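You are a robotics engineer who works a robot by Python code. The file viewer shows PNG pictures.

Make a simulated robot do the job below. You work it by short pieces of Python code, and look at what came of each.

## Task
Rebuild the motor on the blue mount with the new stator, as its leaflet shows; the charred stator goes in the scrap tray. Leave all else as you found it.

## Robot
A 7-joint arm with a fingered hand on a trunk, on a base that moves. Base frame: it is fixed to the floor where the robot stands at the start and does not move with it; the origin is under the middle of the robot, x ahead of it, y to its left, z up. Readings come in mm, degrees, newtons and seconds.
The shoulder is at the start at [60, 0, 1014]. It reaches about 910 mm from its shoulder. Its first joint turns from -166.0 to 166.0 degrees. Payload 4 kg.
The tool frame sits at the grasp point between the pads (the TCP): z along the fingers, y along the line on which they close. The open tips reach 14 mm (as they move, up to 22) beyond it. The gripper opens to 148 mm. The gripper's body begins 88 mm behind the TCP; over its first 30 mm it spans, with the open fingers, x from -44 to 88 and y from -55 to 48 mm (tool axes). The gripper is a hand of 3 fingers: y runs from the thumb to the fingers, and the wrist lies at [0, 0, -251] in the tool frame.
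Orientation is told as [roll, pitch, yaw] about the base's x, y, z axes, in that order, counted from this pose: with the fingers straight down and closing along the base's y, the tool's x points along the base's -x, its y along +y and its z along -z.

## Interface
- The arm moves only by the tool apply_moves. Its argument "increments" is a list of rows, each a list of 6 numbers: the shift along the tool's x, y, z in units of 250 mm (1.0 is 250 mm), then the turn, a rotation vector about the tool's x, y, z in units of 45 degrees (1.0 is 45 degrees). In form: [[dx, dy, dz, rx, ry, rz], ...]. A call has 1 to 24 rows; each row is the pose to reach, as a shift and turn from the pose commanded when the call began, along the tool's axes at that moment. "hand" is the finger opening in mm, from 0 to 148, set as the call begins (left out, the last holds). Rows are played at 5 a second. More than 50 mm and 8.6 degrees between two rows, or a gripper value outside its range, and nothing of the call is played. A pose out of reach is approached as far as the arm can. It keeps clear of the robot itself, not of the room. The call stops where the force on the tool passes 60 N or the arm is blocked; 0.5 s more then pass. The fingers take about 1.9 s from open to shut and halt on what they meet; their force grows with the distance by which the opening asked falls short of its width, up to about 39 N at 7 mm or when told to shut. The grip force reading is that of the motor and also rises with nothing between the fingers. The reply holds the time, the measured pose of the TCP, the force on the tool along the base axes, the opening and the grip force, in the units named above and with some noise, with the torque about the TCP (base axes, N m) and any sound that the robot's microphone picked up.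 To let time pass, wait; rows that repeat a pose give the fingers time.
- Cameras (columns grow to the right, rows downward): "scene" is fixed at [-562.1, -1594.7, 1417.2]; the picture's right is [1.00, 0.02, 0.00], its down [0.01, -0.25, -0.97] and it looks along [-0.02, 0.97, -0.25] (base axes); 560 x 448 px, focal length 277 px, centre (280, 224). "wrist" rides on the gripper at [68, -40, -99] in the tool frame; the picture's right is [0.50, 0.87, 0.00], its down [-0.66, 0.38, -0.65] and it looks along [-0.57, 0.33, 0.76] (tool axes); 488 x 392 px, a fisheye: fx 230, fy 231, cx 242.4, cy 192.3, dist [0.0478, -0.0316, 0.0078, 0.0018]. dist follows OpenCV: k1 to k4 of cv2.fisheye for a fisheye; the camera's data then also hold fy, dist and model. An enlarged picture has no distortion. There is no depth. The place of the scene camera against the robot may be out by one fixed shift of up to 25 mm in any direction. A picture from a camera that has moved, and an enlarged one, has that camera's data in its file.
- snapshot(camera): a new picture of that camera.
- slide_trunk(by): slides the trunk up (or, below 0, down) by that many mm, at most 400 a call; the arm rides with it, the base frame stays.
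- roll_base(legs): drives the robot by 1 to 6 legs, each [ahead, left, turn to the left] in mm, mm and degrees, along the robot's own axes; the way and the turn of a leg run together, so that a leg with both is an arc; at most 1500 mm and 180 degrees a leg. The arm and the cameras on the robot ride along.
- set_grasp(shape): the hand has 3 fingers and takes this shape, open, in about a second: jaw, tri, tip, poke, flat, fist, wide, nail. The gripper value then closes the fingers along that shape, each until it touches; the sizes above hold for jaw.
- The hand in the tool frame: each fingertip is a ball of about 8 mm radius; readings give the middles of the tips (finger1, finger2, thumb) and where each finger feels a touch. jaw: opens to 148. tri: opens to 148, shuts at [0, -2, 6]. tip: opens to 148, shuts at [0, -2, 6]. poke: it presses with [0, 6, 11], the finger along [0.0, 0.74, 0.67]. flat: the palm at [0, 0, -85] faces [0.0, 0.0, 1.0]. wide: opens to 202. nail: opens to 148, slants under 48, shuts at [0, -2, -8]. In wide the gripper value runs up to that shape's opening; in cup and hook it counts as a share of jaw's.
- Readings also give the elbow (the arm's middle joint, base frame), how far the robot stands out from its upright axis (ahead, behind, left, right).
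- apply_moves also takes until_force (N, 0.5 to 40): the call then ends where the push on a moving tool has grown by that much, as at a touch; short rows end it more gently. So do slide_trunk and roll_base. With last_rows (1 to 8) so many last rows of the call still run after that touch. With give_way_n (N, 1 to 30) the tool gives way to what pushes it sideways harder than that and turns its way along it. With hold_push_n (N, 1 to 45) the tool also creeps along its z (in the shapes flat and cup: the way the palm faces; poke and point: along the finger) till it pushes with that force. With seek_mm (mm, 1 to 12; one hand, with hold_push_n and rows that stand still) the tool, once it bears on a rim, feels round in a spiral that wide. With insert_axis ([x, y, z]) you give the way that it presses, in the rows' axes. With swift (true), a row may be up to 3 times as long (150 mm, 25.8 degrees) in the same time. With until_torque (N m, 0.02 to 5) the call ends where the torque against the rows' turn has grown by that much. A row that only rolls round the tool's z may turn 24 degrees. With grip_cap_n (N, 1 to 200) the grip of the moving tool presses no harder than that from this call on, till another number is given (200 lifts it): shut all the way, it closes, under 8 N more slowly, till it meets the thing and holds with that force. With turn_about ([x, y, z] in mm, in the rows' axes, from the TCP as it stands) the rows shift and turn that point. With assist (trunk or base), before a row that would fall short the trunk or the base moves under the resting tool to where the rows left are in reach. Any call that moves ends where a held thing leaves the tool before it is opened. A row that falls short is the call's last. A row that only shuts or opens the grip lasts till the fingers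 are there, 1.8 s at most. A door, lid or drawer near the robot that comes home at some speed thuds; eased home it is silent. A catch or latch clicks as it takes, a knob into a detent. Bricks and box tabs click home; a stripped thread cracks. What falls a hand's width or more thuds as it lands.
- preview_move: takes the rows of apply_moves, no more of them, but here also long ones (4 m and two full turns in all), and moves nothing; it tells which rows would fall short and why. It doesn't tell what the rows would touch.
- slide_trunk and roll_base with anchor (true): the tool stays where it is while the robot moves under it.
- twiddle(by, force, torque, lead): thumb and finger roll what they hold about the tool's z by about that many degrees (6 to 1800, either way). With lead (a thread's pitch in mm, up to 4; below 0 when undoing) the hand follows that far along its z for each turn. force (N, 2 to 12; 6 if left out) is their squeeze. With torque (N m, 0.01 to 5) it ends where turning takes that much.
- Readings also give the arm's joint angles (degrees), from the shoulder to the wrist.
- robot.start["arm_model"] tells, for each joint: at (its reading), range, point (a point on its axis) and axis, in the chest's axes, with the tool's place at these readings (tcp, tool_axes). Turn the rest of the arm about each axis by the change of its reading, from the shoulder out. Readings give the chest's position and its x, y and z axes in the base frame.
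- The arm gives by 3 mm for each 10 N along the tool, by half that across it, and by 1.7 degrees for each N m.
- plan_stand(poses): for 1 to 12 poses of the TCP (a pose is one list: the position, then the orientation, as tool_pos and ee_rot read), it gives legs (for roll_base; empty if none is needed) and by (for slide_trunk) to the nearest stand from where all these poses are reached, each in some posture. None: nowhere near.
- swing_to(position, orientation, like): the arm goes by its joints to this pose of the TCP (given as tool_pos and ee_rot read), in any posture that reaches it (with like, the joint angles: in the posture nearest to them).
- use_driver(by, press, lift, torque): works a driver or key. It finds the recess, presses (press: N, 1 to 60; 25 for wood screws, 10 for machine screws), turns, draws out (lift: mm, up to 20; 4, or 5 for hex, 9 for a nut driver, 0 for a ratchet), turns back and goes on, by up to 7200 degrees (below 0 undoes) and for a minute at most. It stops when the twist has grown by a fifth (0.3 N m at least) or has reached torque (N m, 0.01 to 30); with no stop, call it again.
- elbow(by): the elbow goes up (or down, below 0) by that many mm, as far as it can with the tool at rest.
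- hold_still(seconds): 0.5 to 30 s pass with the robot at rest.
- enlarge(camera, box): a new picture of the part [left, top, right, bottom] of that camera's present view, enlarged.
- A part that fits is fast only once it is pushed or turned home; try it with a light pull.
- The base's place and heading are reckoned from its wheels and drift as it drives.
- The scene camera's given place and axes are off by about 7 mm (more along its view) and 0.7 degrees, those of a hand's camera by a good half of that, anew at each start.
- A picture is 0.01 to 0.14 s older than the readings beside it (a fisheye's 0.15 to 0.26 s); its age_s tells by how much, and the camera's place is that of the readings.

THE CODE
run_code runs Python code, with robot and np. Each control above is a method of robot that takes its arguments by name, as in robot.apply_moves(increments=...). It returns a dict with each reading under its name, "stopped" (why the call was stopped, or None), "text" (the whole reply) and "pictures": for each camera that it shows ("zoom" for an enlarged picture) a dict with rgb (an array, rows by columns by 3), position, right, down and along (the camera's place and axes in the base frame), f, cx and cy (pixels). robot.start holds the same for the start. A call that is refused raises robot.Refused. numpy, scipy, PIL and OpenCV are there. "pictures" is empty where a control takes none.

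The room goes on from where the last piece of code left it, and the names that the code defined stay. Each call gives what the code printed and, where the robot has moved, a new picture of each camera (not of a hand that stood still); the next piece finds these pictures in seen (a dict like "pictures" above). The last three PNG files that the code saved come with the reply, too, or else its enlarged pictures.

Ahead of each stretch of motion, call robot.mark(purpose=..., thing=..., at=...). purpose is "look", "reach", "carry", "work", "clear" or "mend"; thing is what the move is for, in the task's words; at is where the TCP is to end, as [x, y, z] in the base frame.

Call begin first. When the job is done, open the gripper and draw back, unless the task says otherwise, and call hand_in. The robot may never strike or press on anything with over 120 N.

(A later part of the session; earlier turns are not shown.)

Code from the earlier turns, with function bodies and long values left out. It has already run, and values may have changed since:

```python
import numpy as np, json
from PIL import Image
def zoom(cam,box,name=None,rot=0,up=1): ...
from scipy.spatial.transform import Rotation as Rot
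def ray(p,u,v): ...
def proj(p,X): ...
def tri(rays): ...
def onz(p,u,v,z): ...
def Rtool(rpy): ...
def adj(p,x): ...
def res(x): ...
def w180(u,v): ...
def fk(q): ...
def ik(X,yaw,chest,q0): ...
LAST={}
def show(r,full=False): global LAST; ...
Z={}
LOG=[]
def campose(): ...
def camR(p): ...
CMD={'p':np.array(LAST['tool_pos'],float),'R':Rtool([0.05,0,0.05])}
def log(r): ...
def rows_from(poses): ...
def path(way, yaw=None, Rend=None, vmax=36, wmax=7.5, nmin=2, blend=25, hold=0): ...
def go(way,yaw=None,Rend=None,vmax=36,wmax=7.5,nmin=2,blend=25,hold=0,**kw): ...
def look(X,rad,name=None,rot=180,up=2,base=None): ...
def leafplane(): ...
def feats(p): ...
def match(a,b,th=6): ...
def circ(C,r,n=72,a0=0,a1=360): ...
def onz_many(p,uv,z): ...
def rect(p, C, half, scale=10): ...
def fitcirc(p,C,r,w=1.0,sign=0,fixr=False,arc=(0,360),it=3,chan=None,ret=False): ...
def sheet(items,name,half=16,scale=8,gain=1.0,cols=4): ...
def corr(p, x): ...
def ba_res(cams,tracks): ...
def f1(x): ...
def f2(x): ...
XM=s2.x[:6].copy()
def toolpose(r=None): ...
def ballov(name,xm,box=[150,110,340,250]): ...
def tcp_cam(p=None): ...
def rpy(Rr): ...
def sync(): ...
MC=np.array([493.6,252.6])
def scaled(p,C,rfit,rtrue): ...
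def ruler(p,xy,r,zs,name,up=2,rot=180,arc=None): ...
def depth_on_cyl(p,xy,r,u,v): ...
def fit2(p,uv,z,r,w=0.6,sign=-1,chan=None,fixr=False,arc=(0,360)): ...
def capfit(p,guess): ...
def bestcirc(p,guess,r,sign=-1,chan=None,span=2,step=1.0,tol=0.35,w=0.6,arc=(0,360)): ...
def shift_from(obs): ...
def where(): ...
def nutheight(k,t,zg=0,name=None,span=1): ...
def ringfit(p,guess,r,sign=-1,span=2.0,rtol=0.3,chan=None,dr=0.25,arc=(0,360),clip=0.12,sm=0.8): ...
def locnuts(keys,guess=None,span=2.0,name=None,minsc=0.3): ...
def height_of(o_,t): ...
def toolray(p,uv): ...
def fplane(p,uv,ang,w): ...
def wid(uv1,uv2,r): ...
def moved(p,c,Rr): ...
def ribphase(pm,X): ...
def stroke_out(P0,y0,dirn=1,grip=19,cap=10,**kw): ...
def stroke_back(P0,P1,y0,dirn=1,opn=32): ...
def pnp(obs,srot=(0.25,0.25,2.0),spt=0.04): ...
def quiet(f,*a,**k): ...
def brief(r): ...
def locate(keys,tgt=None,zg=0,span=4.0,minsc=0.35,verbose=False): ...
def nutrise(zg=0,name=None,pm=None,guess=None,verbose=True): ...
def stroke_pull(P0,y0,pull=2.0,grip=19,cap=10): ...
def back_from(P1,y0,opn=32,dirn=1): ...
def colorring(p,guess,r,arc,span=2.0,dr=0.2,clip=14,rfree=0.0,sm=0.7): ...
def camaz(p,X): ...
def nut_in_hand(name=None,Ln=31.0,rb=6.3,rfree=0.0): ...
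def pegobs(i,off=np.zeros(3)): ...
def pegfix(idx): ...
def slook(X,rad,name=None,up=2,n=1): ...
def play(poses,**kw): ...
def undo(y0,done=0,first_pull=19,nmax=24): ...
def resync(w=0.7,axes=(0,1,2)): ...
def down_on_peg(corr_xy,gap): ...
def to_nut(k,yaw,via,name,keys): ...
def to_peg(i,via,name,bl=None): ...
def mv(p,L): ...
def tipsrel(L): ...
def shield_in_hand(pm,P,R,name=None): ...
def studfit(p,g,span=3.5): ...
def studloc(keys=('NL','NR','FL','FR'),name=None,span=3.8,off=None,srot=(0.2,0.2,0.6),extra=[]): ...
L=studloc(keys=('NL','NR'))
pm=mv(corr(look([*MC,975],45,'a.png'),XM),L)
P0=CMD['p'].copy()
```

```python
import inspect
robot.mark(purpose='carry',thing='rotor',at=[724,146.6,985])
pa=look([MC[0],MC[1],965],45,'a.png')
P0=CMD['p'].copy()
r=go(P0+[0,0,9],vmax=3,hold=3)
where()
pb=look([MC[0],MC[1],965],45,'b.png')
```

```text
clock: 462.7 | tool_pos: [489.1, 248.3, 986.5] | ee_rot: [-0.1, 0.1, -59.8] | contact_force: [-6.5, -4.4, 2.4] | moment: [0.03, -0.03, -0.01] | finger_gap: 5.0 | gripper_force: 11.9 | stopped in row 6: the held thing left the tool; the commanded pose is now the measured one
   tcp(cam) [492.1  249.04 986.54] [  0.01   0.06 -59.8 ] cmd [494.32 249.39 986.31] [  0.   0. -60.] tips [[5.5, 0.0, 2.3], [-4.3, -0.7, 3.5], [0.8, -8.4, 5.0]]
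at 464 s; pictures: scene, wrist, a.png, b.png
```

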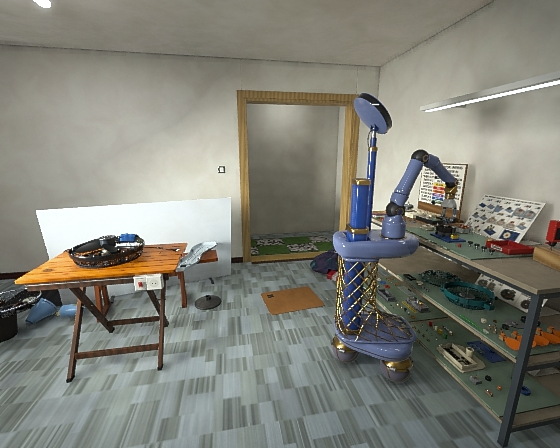

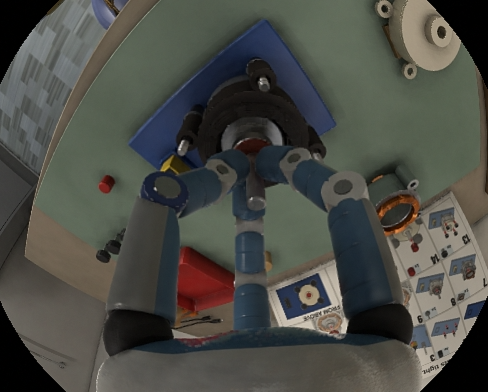

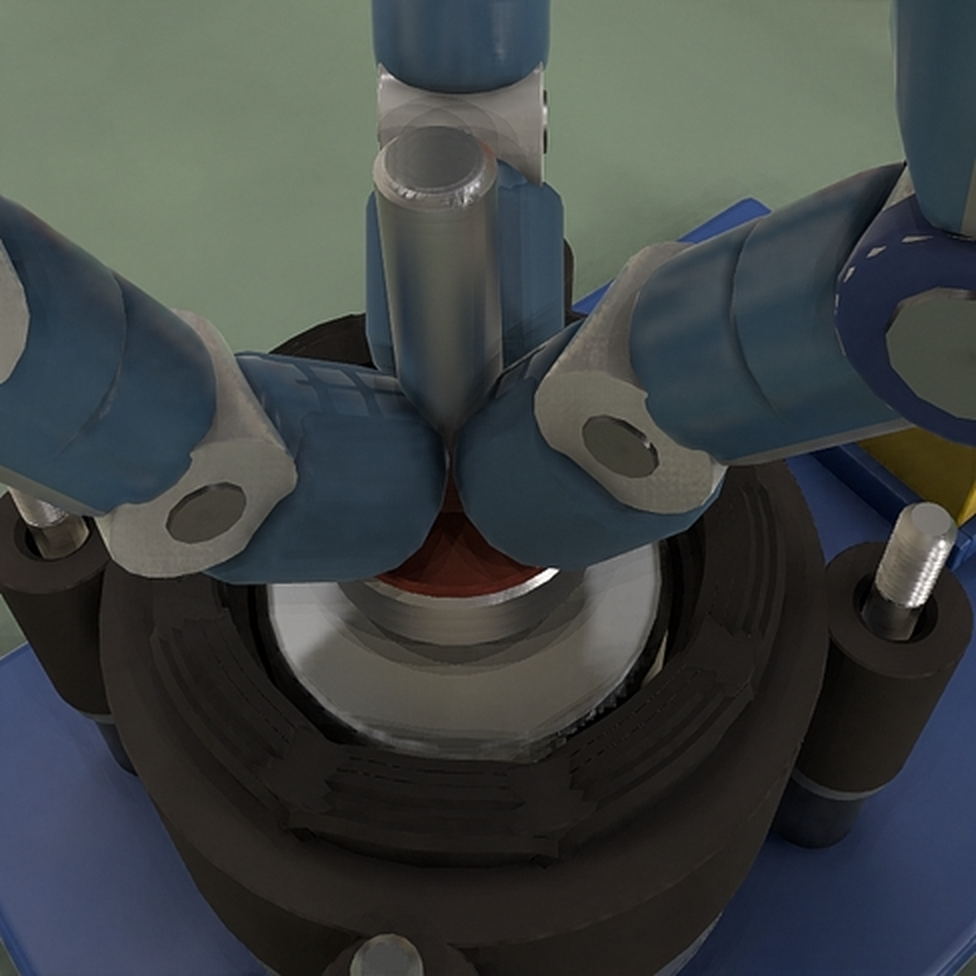

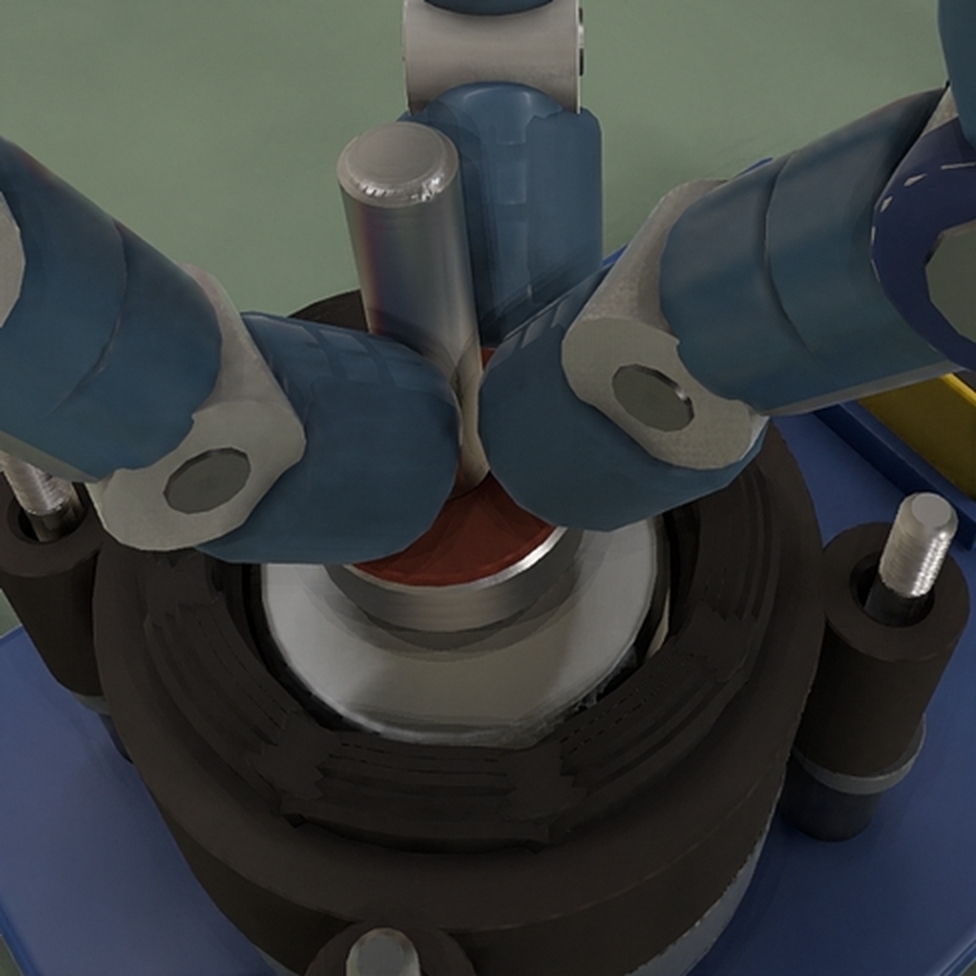

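```python
for l in LOG[-12:]: print(round(l['t'],1),l['tp'],l['F'],l['cmd'])
print(list(Z.keys()))
p=campose()
for uv in [(168,165),(178,157),(190,170),(165,172)]:
    print(uv,[onz(p,uv,z).round(1) for z in (885,900,910)])
pn=look([683,362,900],70,'a.png',rot=0)
ps_=slook([493.6,252.6,925],90,'b.png',n=4)
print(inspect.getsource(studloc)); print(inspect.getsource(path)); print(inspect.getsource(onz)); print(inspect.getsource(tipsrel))
```

```text
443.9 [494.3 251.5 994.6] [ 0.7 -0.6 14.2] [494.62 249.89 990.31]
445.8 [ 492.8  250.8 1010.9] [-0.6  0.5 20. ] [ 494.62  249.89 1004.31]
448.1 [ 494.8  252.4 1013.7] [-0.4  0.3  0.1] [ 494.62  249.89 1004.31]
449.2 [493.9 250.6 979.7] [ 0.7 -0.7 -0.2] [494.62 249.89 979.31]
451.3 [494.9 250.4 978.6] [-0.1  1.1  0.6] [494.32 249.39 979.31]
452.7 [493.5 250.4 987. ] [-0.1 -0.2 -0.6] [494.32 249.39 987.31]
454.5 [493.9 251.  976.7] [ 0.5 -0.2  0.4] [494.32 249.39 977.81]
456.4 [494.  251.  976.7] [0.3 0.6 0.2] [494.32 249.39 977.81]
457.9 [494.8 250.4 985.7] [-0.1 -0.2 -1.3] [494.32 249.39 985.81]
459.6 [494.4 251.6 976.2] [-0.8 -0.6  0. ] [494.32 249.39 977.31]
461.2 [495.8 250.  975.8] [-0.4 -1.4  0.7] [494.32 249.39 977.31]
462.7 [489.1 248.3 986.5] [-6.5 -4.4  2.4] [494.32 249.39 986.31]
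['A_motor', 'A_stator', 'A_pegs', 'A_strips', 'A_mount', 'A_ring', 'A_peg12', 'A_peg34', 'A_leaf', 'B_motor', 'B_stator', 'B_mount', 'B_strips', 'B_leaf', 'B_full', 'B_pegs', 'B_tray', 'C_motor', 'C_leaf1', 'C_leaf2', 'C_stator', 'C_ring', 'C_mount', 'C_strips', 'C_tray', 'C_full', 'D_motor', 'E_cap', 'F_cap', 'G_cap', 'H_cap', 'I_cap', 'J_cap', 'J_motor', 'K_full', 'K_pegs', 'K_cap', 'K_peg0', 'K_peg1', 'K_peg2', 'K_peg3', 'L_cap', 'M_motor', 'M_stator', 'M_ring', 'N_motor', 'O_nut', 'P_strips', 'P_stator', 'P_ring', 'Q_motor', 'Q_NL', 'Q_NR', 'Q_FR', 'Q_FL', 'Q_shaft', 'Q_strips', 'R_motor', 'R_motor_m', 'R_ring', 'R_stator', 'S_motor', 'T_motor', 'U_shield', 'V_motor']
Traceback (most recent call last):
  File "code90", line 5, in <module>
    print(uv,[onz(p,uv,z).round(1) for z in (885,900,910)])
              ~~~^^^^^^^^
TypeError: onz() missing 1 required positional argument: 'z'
at 464 s; pictures: none, as the robot has not moved
```

```python
p=campose()
for uv in [(168,165),(178,157),(190,170),(165,172)]:
    print(uv,[onz(p,uv[0],uv[1],z).round(1) for z in (885,900,910)])
pn=look([683,362,900],70,'a.png',rot=0)
ps_=slook([493.6,252.6,925],90,'b.png',n=4)
Image.fromarray(Z['M_stator']['rgb']).resize((976,976) if Z['M_stator']['rgb'].shape[0]==Z['M_stator']['rgb'].shape[1] else tuple(2*np.array(Z['M_stator']['rgb'].shape[1::-1]))).save('c.png')
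```

```text
(168, 165) [array([500.7, 151.4, 885. ]), array([494.9, 161.6, 900. ]), array([491.1, 168.4, 910. ])]
(178, 157) [array([498.7, 167.4, 885. ]), array([493.1, 176.4, 900. ]), array([489.4, 182.4, 910. ])]
(190, 170) [array([518.5, 168.3, 885. ]), array([511.4, 177.2, 900. ]), array([506.7, 183.2, 910. ])]
(165, 172) [array([505.9, 142.2, 885. ]), array([499.8, 153. , 900. ]), array([495.7, 160.3, 910. ])]
at 464 s; pictures: a.png, b.png, c.png
```

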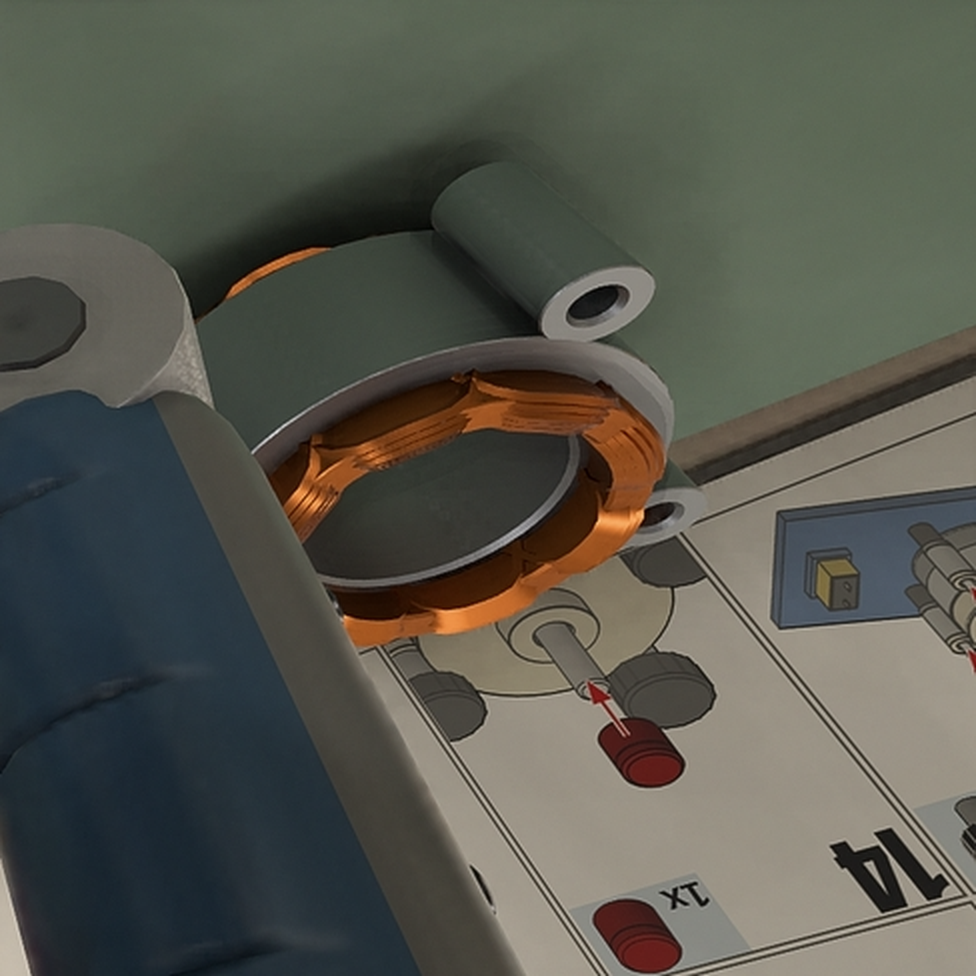

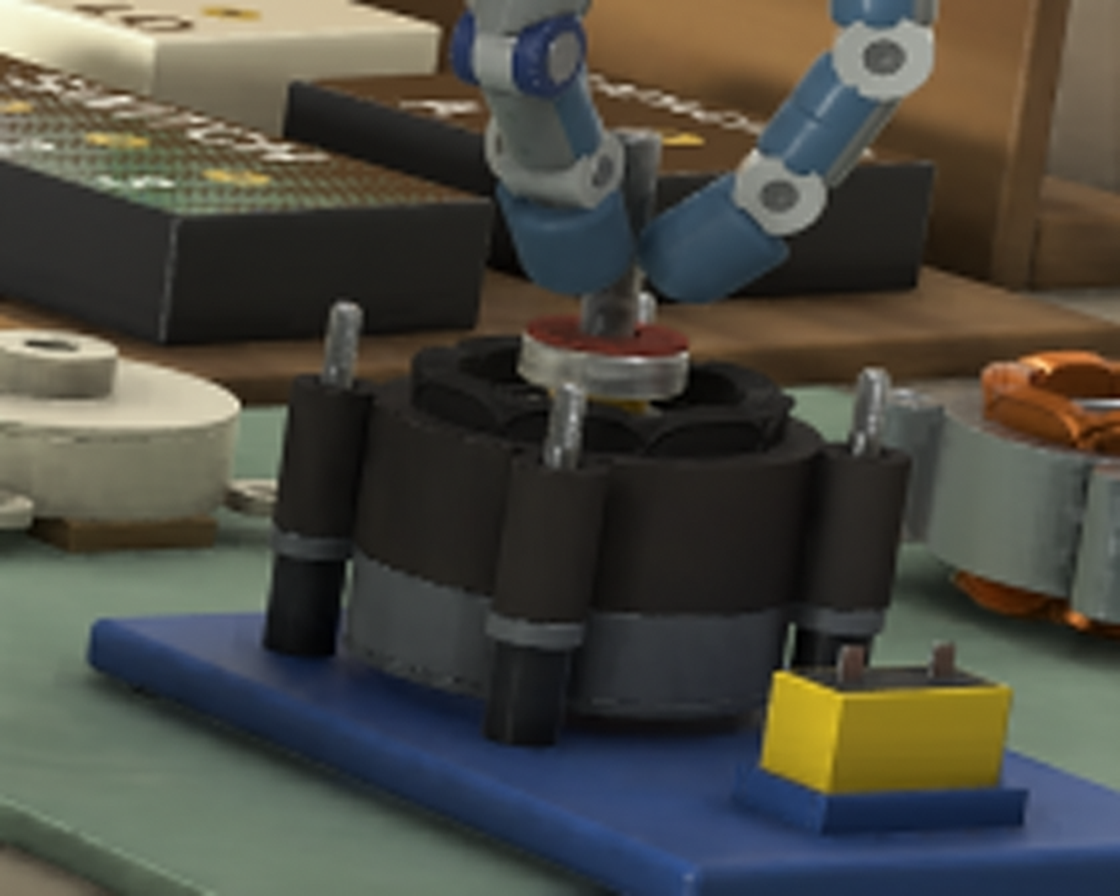

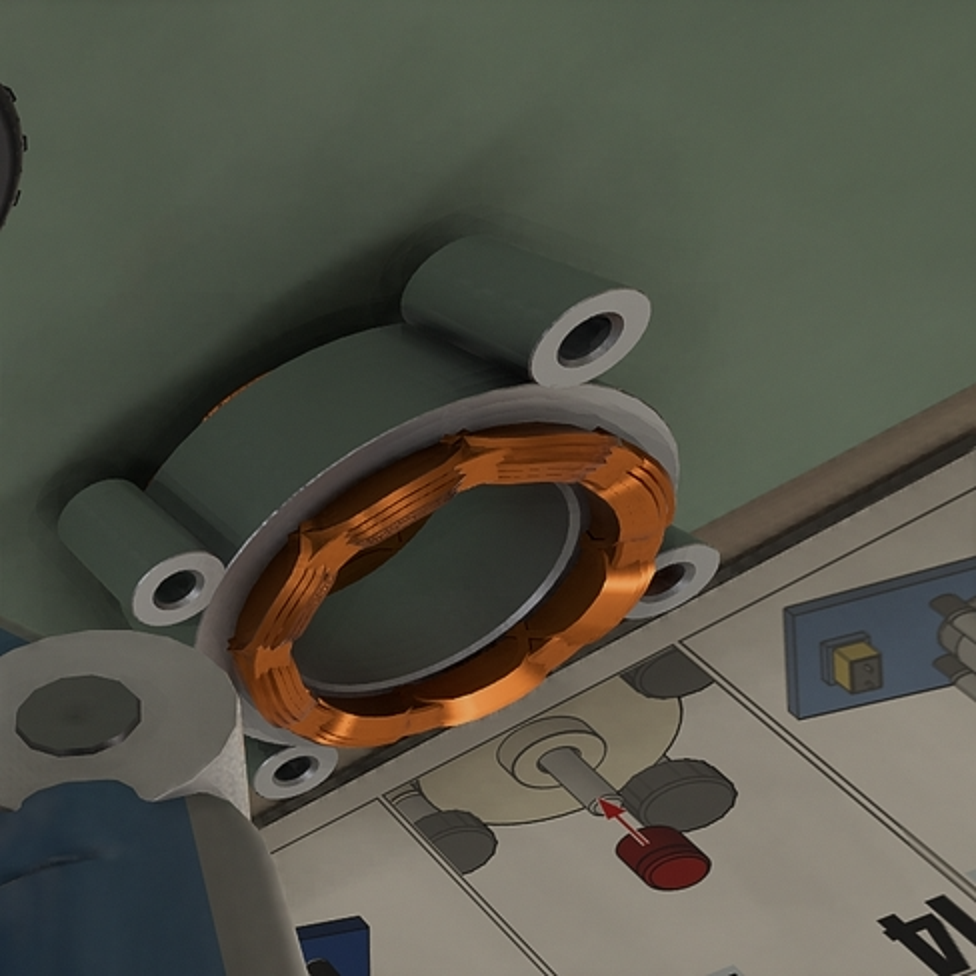

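```python
L=studloc(name='a.png')
tipsrel(L)
for l in LOG[-6:]:
    q=dict(position=l['cp'],right=l['cR'][:,0],down=l['cR'][:,1],along=l['cR'][:,2])
    print(l['cmd']-tcp_cam(q)[0], l['cmd']-l['tp'])
pm=corr(look([494,253,1000],14,'b.png'),XM)
b=colorring(mv(pm,L),[494.5,253,1000],4.0,(0,354),span=5,rfree=0.3);print(b)
sheet([('top',mv(pm,L),b[0],b[1])],'c.png',half=10,scale=25)
```

```text
in motor frame [490.74 251.53 987.28] [  0.05   0.05 -60.03] n 2 e 0.002 cmd-motor [ 3.57 -2.14 -0.97] ['NL 0.65', 'NR 0.85', 'FL 0.34', 'FR -0.31']
   f1 [488.   256.3  984.99] r 6.7 ang 146.6 stud dist 41.4
   f2 [492.29 247.46 983.78] r 5.3 ang -104.3 stud dist 43.2
   th [483.07 248.04 982.27] r 11.5 ang -156.6 stud dist 38.6
[-0.62 -0.59  0.2 ] [ 0.42 -1.61  1.11]
[-0.78 -0.64  0.27] [ 0.32 -1.61  1.11]
[-1.19 -1.01  1.16] [-0.48 -1.01  0.11]
[-0.65 -1.61 -0.56] [-0.08 -2.21  1.11]
[-0.22 -1.21  0.96] [-1.48 -0.61  1.51]
[ 3.26  1.62 -0.63] [ 5.22  1.09 -0.19]
(array([ 494.02,  252.32, 1000.  ]), np.float64(3.967), np.float64(0.94))
at 464 s; pictures: a.png, b.png, c.png
```

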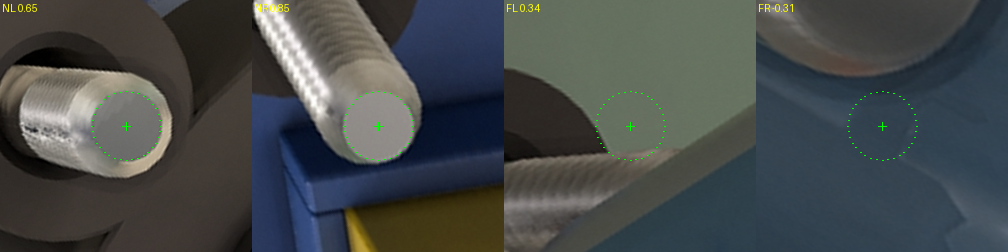

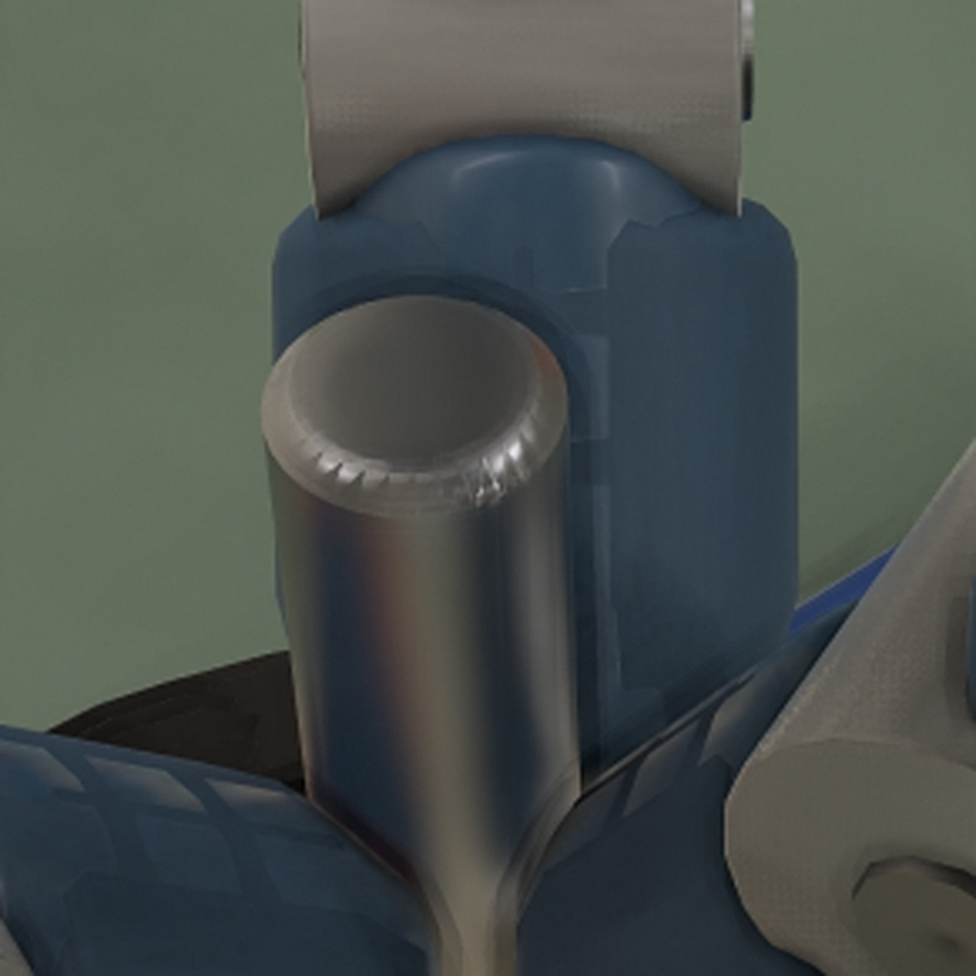

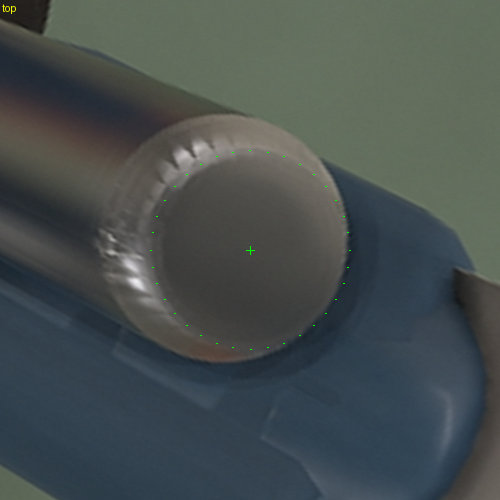

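```python
CMD['p']=L['P']+np.array([0.7,-2.3,-0.5]); CMD['R']=Rtool([0,0,-59.9])
PSI=-81.3; UT=np.array([np.cos(np.radians(188.7)),np.sin(np.radians(188.7)),0])
G=np.array([MC[0],MC[1],0])+5*UT
robot.mark(purpose='reach',thing='charred stator',at=[float(G[0]),float(G[1]),935])
tgt=G+np.array([0.7,-2.3,972])
P=[(CMD['p'].copy(),CMD['R'].copy())]*3+path([tgt],yaw=PSI,vmax=5,wmax=5.5,hold=2)
r=play(P,hand=116,grip_cap_n=200)
where();L=studloc(name='a.png');tipsrel(L)
pb=look([MC[0],MC[1],935],75,'b.png')
```

```text
clock: 468.2 | tool_pos: [489.4, 249.4, 969.0] | ee_rot: [-0.1, 0.0, -81.3] | contact_force: [-0.1, 0.6, -0.2] | mean force: [0.24, -0.46, -0.14] | moment: [-0.01, 0.0, -0.02] | finger_gap: 114.3 | gripper_force: 0.1
   tcp(cam) [490.93 249.14 969.42] [ -0.01  -0.02 -81.18] cmd [489.36 249.54 972.  ] [  0.    0.  -81.3] tips [[57.2, 32.8, 7.0], [-56.5, 33.2, 6.1], [0.2, -66.1, 5.4]]
   in motor frame [488.57 251.07 970.88] [ -0.09  -0.13 -81.56] n 3 e 0.014 cmd-motor [ 0.79 -1.53  1.12] ['NL 0.86', 'NR 0.77', 'FL 0.96', 'FR 0.29']
   f1 [512.61 312.45 963.7 ] r 62.8 ang 72.4 stud dist 23.1
   f2 [529.7  200.04 964.86] r 63.8 ang -55.5 stud dist 24.2
   th [423.15 241.55 965.58] r 71.3 ang -171.1 stud dist 50.3
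at 468 s; pictures: scene, wrist, a.png, b.png
```

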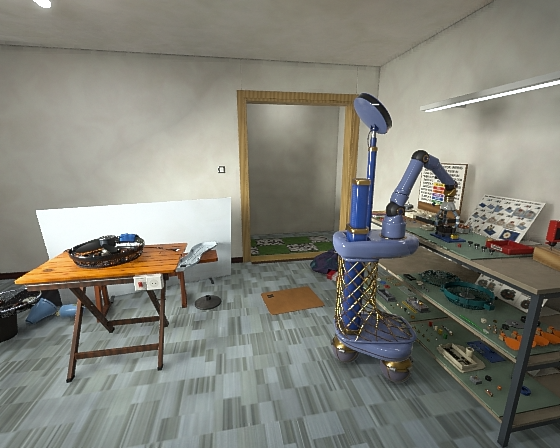

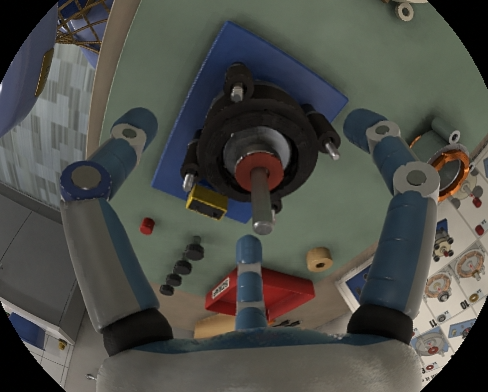

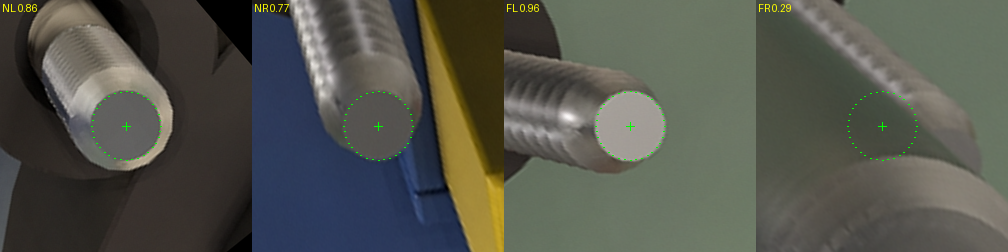

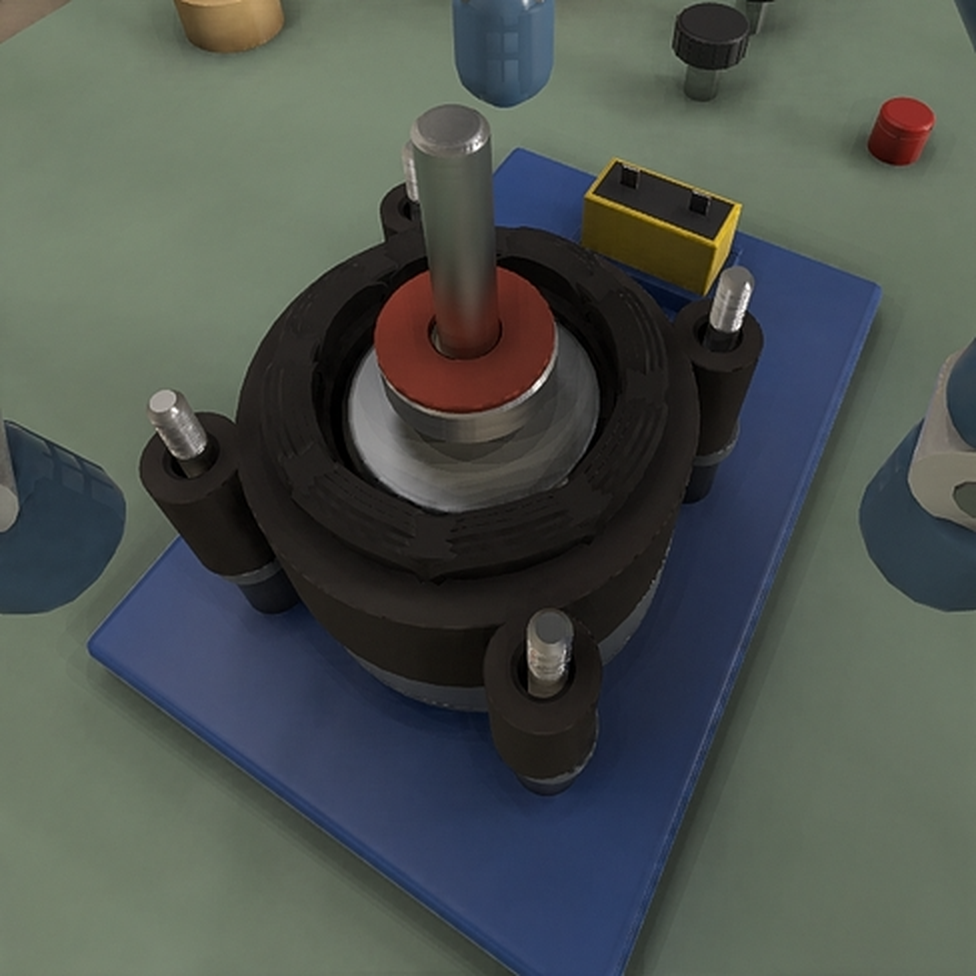

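```python
tgt=CMD['p']+np.array([-0.5,1.4,0]);tgt[2]=934.5
r=go(tgt,yaw=PSI+0.2,vmax=9,until_force=5,hold=1,hand=110)
where();L=studloc(name='a.png');tipsrel(L)
if not r['stopped']:
    r=go(CMD['p'],hold=4,hand=62,grip_cap_n=15)
    print(r['touch'] if 'touch' in r else None)
    where();L=studloc(name='a.png');tipsrel(L)
pb=look([MC[0],MC[1],935],75,'b.png')
slook([493.6,252.6,935],90,'c.png',n=3);
```

```text
clock: 470.5 | tool_pos: [489.8, 251.1, 932.2] | ee_rot: [-0.1, 0.0, -81.2] | contact_force: [-0.6, -0.3, 0.1] | moment: [-0.01, 0.0, -0.02] | finger_gap: 107.4 | gripper_force: 0.0
   tcp(cam) [490.18 251.28 932.34] [  0.03  -0.1  -81.21] cmd [488.86 250.94 934.5 ] [  0.    0.  -81.1] tips [[54.2, 30.9, 6.1], [-54.9, 30.9, 5.7], [0.2, -63.3, 6.4]]
   in motor frame [488.2  252.87 933.56] [ -0.12  -0.15 -81.42] n 3 e 0.02 cmd-motor [ 0.65 -1.93  0.94] ['NL 0.87', 'NR 0.82', 'FL 0.96', 'FR 0.10']
   f1 [510.66 311.06 927.25] r 60.9 ang 73.7 stud dist 22.8
   f2 [526.94 203.18 927.94] r 59.6 ang -56.0 stud dist 21.6
   th [425.57 243.6  927.29] r 68.6 ang -172.5 stud dist 47.5
clock: 472.8 | tool_pos: [490.3, 252.1, 935.8] | ee_rot: [0.5, 1.0, -82.0] | contact_force: [1.6, 1.3, 8.4] | mean force: [1.33, 2.69, 5.36] | moment: [0.55, -0.22, -0.52] | finger_gap: 69.4 | gripper_force: 15.0 | touch: [[32.4, 18.8, 6.6], [-40.1, 26.1, 6.3], [-0.1, -35.1, 3.8]]
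[[32.4, 18.8, 6.6], [-40.1, 26.1, 6.3], [-0.1, -35.1, 3.8]]
   tcp(cam) [490.43 252.29 937.88] [  0.6    0.9  -81.94] cmd [488.86 250.94 934.5 ] [  0.    0.  -81.1] tips [[34.1, 20.2, 6.2], [-40.8, 26.5, 6.2], [0.7, -39.0, 3.7]]
Traceback (most recent call last):
  File "code94", line 7, in <module>
    where();L=studloc(name='a.png');tipsrel(L)
              ~~~~~~~^^^^^^^^^^^^^^
  File "code76", line 21, in studloc
    c,Rr,e=pnp(obs,srot=srot,spt=0.08);p0=obs[0][0]
           ~~~^^^^^^^^^^^^^^^^^^^^^^^^
  File "code43", line 3, in pnp
    p0=obs[0][0];o=p0['position'];D=[(C-o)/np.linalg.norm(C-o) for _,C,_ in obs]
       ~~~^^^
IndexError: list index out of range
at 476 s; pictures: scene, wrist, a.png
```

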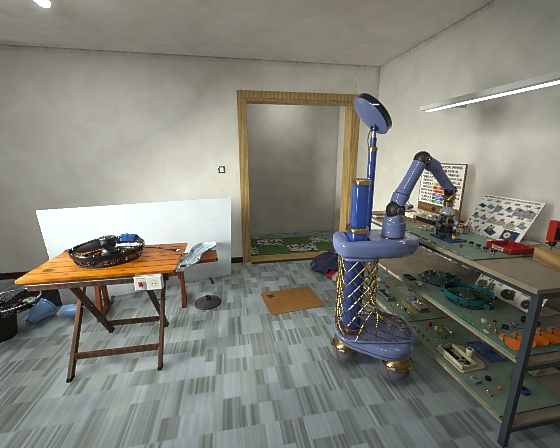

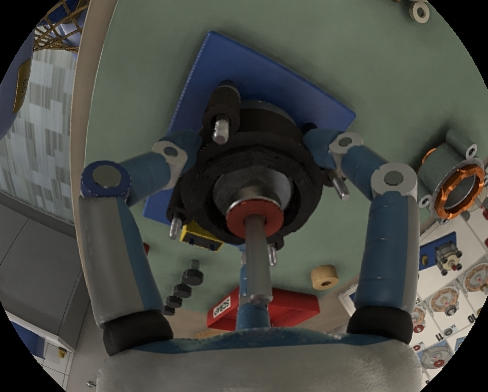

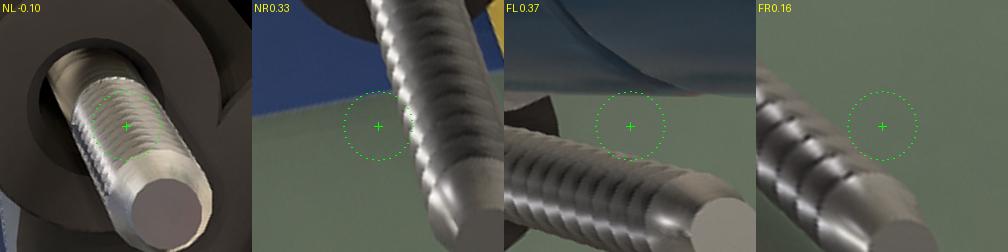

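```python
print(LAST['text'])
where()
pb=look([MC[0],MC[1],935],85,'b.png')
slook([493.6,252.6,945],90,'c.png',n=3);
L=studloc(name='a.png',span=8);tipsrel(L)
```

```text
clock: 472.8
tool_pos: [490.3, 252.1, 935.8]
ee_rot: [0.5, 1.0, -82.0]
contact_force: [1.6, 1.3, 8.4]
mean force: [1.33, 2.69, 5.36]
moment: [0.55, -0.22, -0.52]
finger_gap: 69.4
gripper_force: 15.0
shape: tip
fingertips: [[34.1, 20.2, 6.2], [-40.8, 26.5, 6.2], [0.7, -39.0, 3.7]]
touch: [[32.4, 18.8, 6.6], [-40.1, 26.1, 6.3], [-0.1, -35.1, 3.8]]
joint angles: [-14.0, 20.6, 4.8, 113.4, -1.2, 45.4, 11.6]
elbow: [244.7, 159.5, 1385.3]
joints allow a turn about the tool's z of: [210.0, -230.0]
trunk travel left (down, up): [-518.0, 72.0]
robot x, y, heading: [36.1, 116.7, 0.3]
stands out: [508.0, 328.0, 337.0, 301.0]
chest position: [38.6, 119.0, 1082.0]
chest axes: [[1.0, 0.0025, 0.0003], [-0.0025, 1.0, -0.0001], [-0.0003, 0.0001, 1.0]]
   tcp(cam) [490.99 251.13 937.31] [  0.59   0.6  -81.64] cmd [488.86 250.94 934.5 ] [  0.    0.  -81.1] tips [[34.1, 20.2, 6.2], [-40.8, 26.5, 6.2], [0.7, -39.0, 3.7]]
   in motor frame [488.77 257.72 936.32] [ -0.38  -0.11 -84.87] n 4 e 0.339 cmd-motor [ 0.09 -6.78 -1.82] ['NL 0.90', 'NR 0.82', 'FL 0.95', 'FR 0.68']
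   f1 [505.8  293.48 929.92] r 42.7 ang 73.4 stud dist 16.4
   f2 [518.77 219.44 930.03] r 41.6 ang -52.8 stud dist 14.4
   th [449.84 254.93 932.87] r 43.8 ang 177.0 stud dist 26.6
at 487 s; pictures: b.png, c.png, a.png
```

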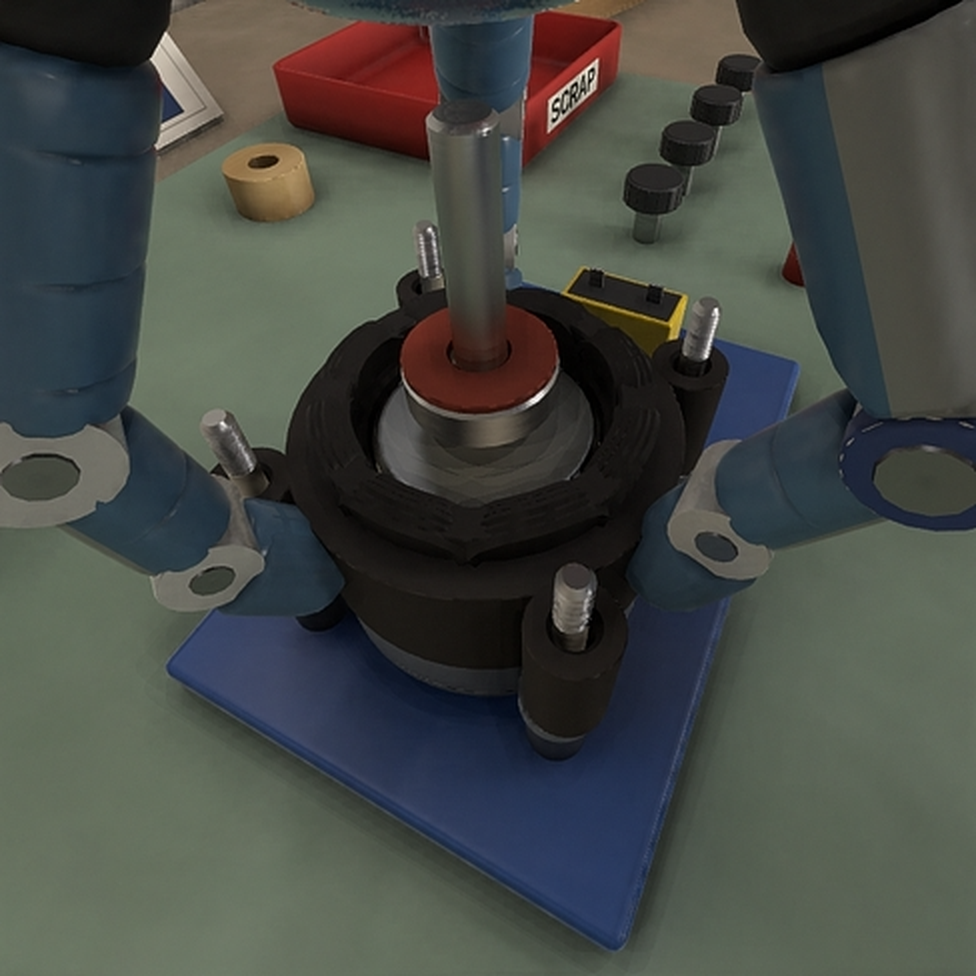

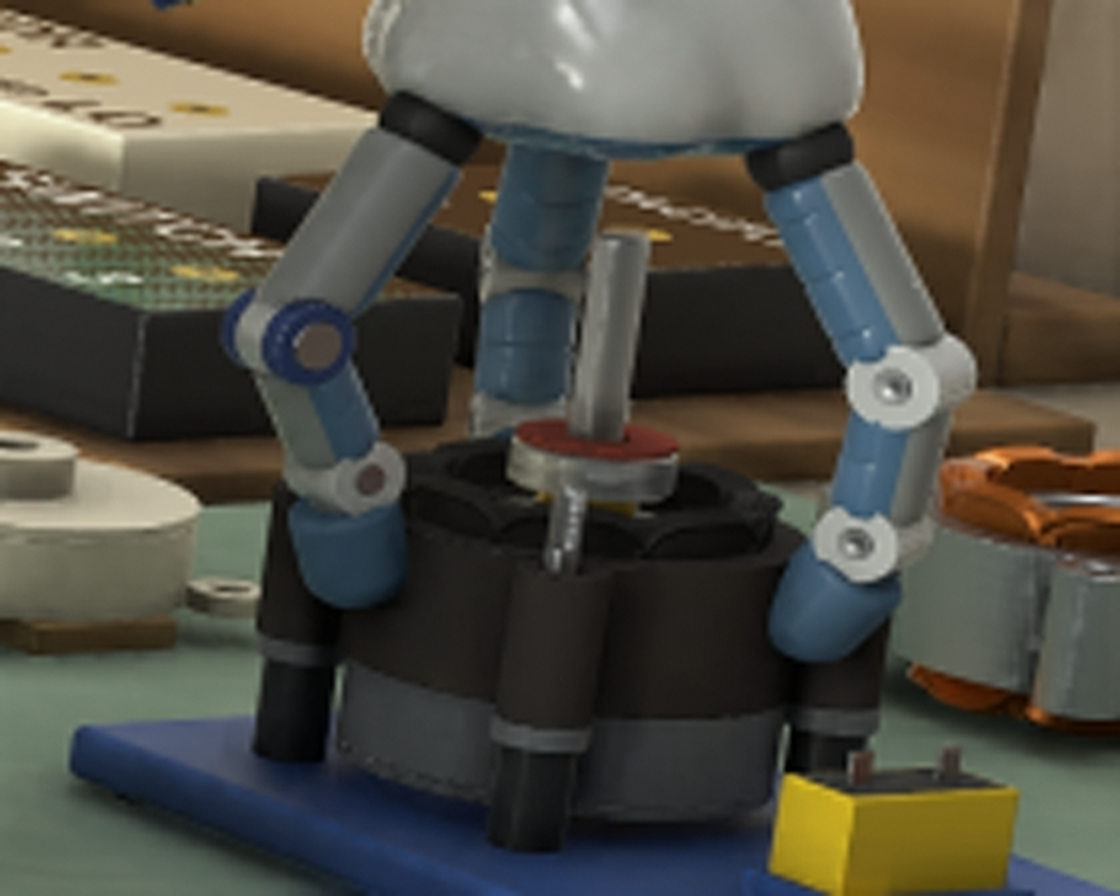

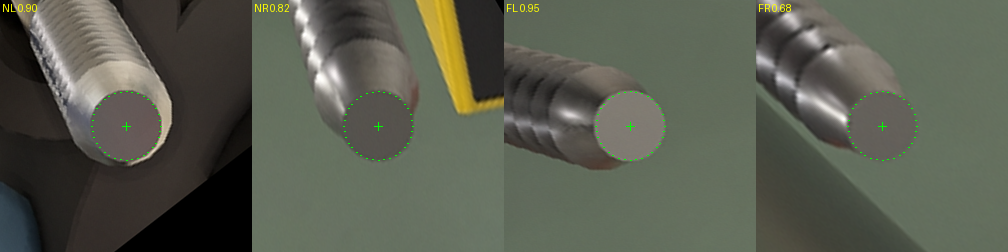

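```python
robot.mark(purpose='carry',thing='charred stator',at=[725,-5,915])
def ease(F,M,kf=(0.3,0.3,0.45),km=3.0):
    Rn=Rot.from_rotvec(np.radians(km*np.array(M))).as_matrix()@CMD['R']
    return CMD['p']+np.array(kf)*np.array(F),Rn
pn,Rn=ease([1.4,2.2,6.5],[0.4,-0.15,-0.52])
r=go(pn,Rend=Rn,hold=4)
where()
```

```text
clock: 488.5 | tool_pos: [490.8, 251.7, 937.4] | ee_rot: [0.5, 1.5, -82.8] | contact_force: [1.4, -0.3, 9.1] | mean force: [1.88, -0.71, 6.97] | moment: [0.39, -0.03, -0.06] | finger_gap: 69.3 | gripper_force: 15.4
   tcp(cam) [491.7  252.14 939.32] [  0.61   1.49 -82.83] cmd [489.28 251.6  937.42] [  0.62   1.12 -82.65] tips [[33.5, 19.5, 6.2], [-40.4, 27.7, 5.7], [0.7, -39.0, 3.7]]
at 489 s; pictures: scene, wrist
```

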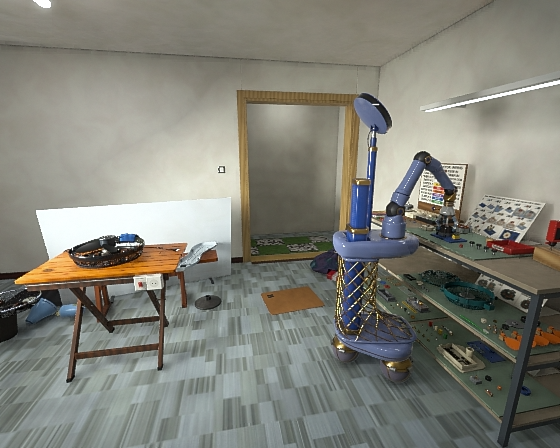

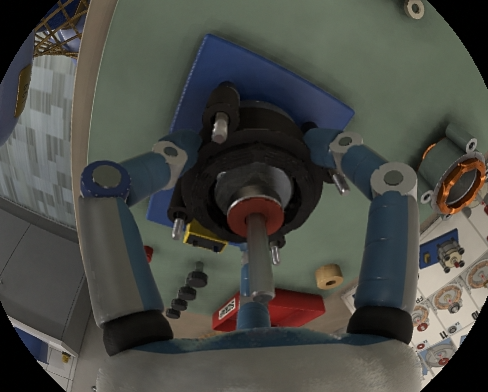

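```python
s0=slook([493.6,248,925],90,None,n=3)
r=go(CMD['p']+[0.4,0,8],vmax=2.5,hold=3)
where()
s1=slook([493.6,248,925],90,None,n=3)
Image.fromarray(np.hstack([s0['rgb'],s1['rgb']])).resize((1680,672),Image.LANCZOS).save('c.png')
pb=look([MC[0],MC[1]-5,940],85,'b.png')
```

```text
clock: 491.1 | tool_pos: [491.3, 251.0, 945.8] | ee_rot: [0.0, 1.4, -82.9] | contact_force: [5.5, 0.0, 5.3] | mean force: [5.19, -0.75, 5.84] | moment: [0.19, 0.14, -0.1] | finger_gap: 69.3 | gripper_force: 15.1 | touch: [[31.6, 18.8, 5.9], [-39.5, 27.4, 5.6], [0.3, -35.8, 4.0]]
   tcp(cam) [492.45 250.33 945.79] [  0.12   1.38 -82.86] cmd [489.68 251.6  945.42] [  0.62   1.12 -82.65] tips [[33.5, 19.5, 6.2], [-40.1, 26.8, 6.2], [0.7, -39.0, 3.7]]
at 494 s; pictures: scene, wrist, c.png, b.png
```

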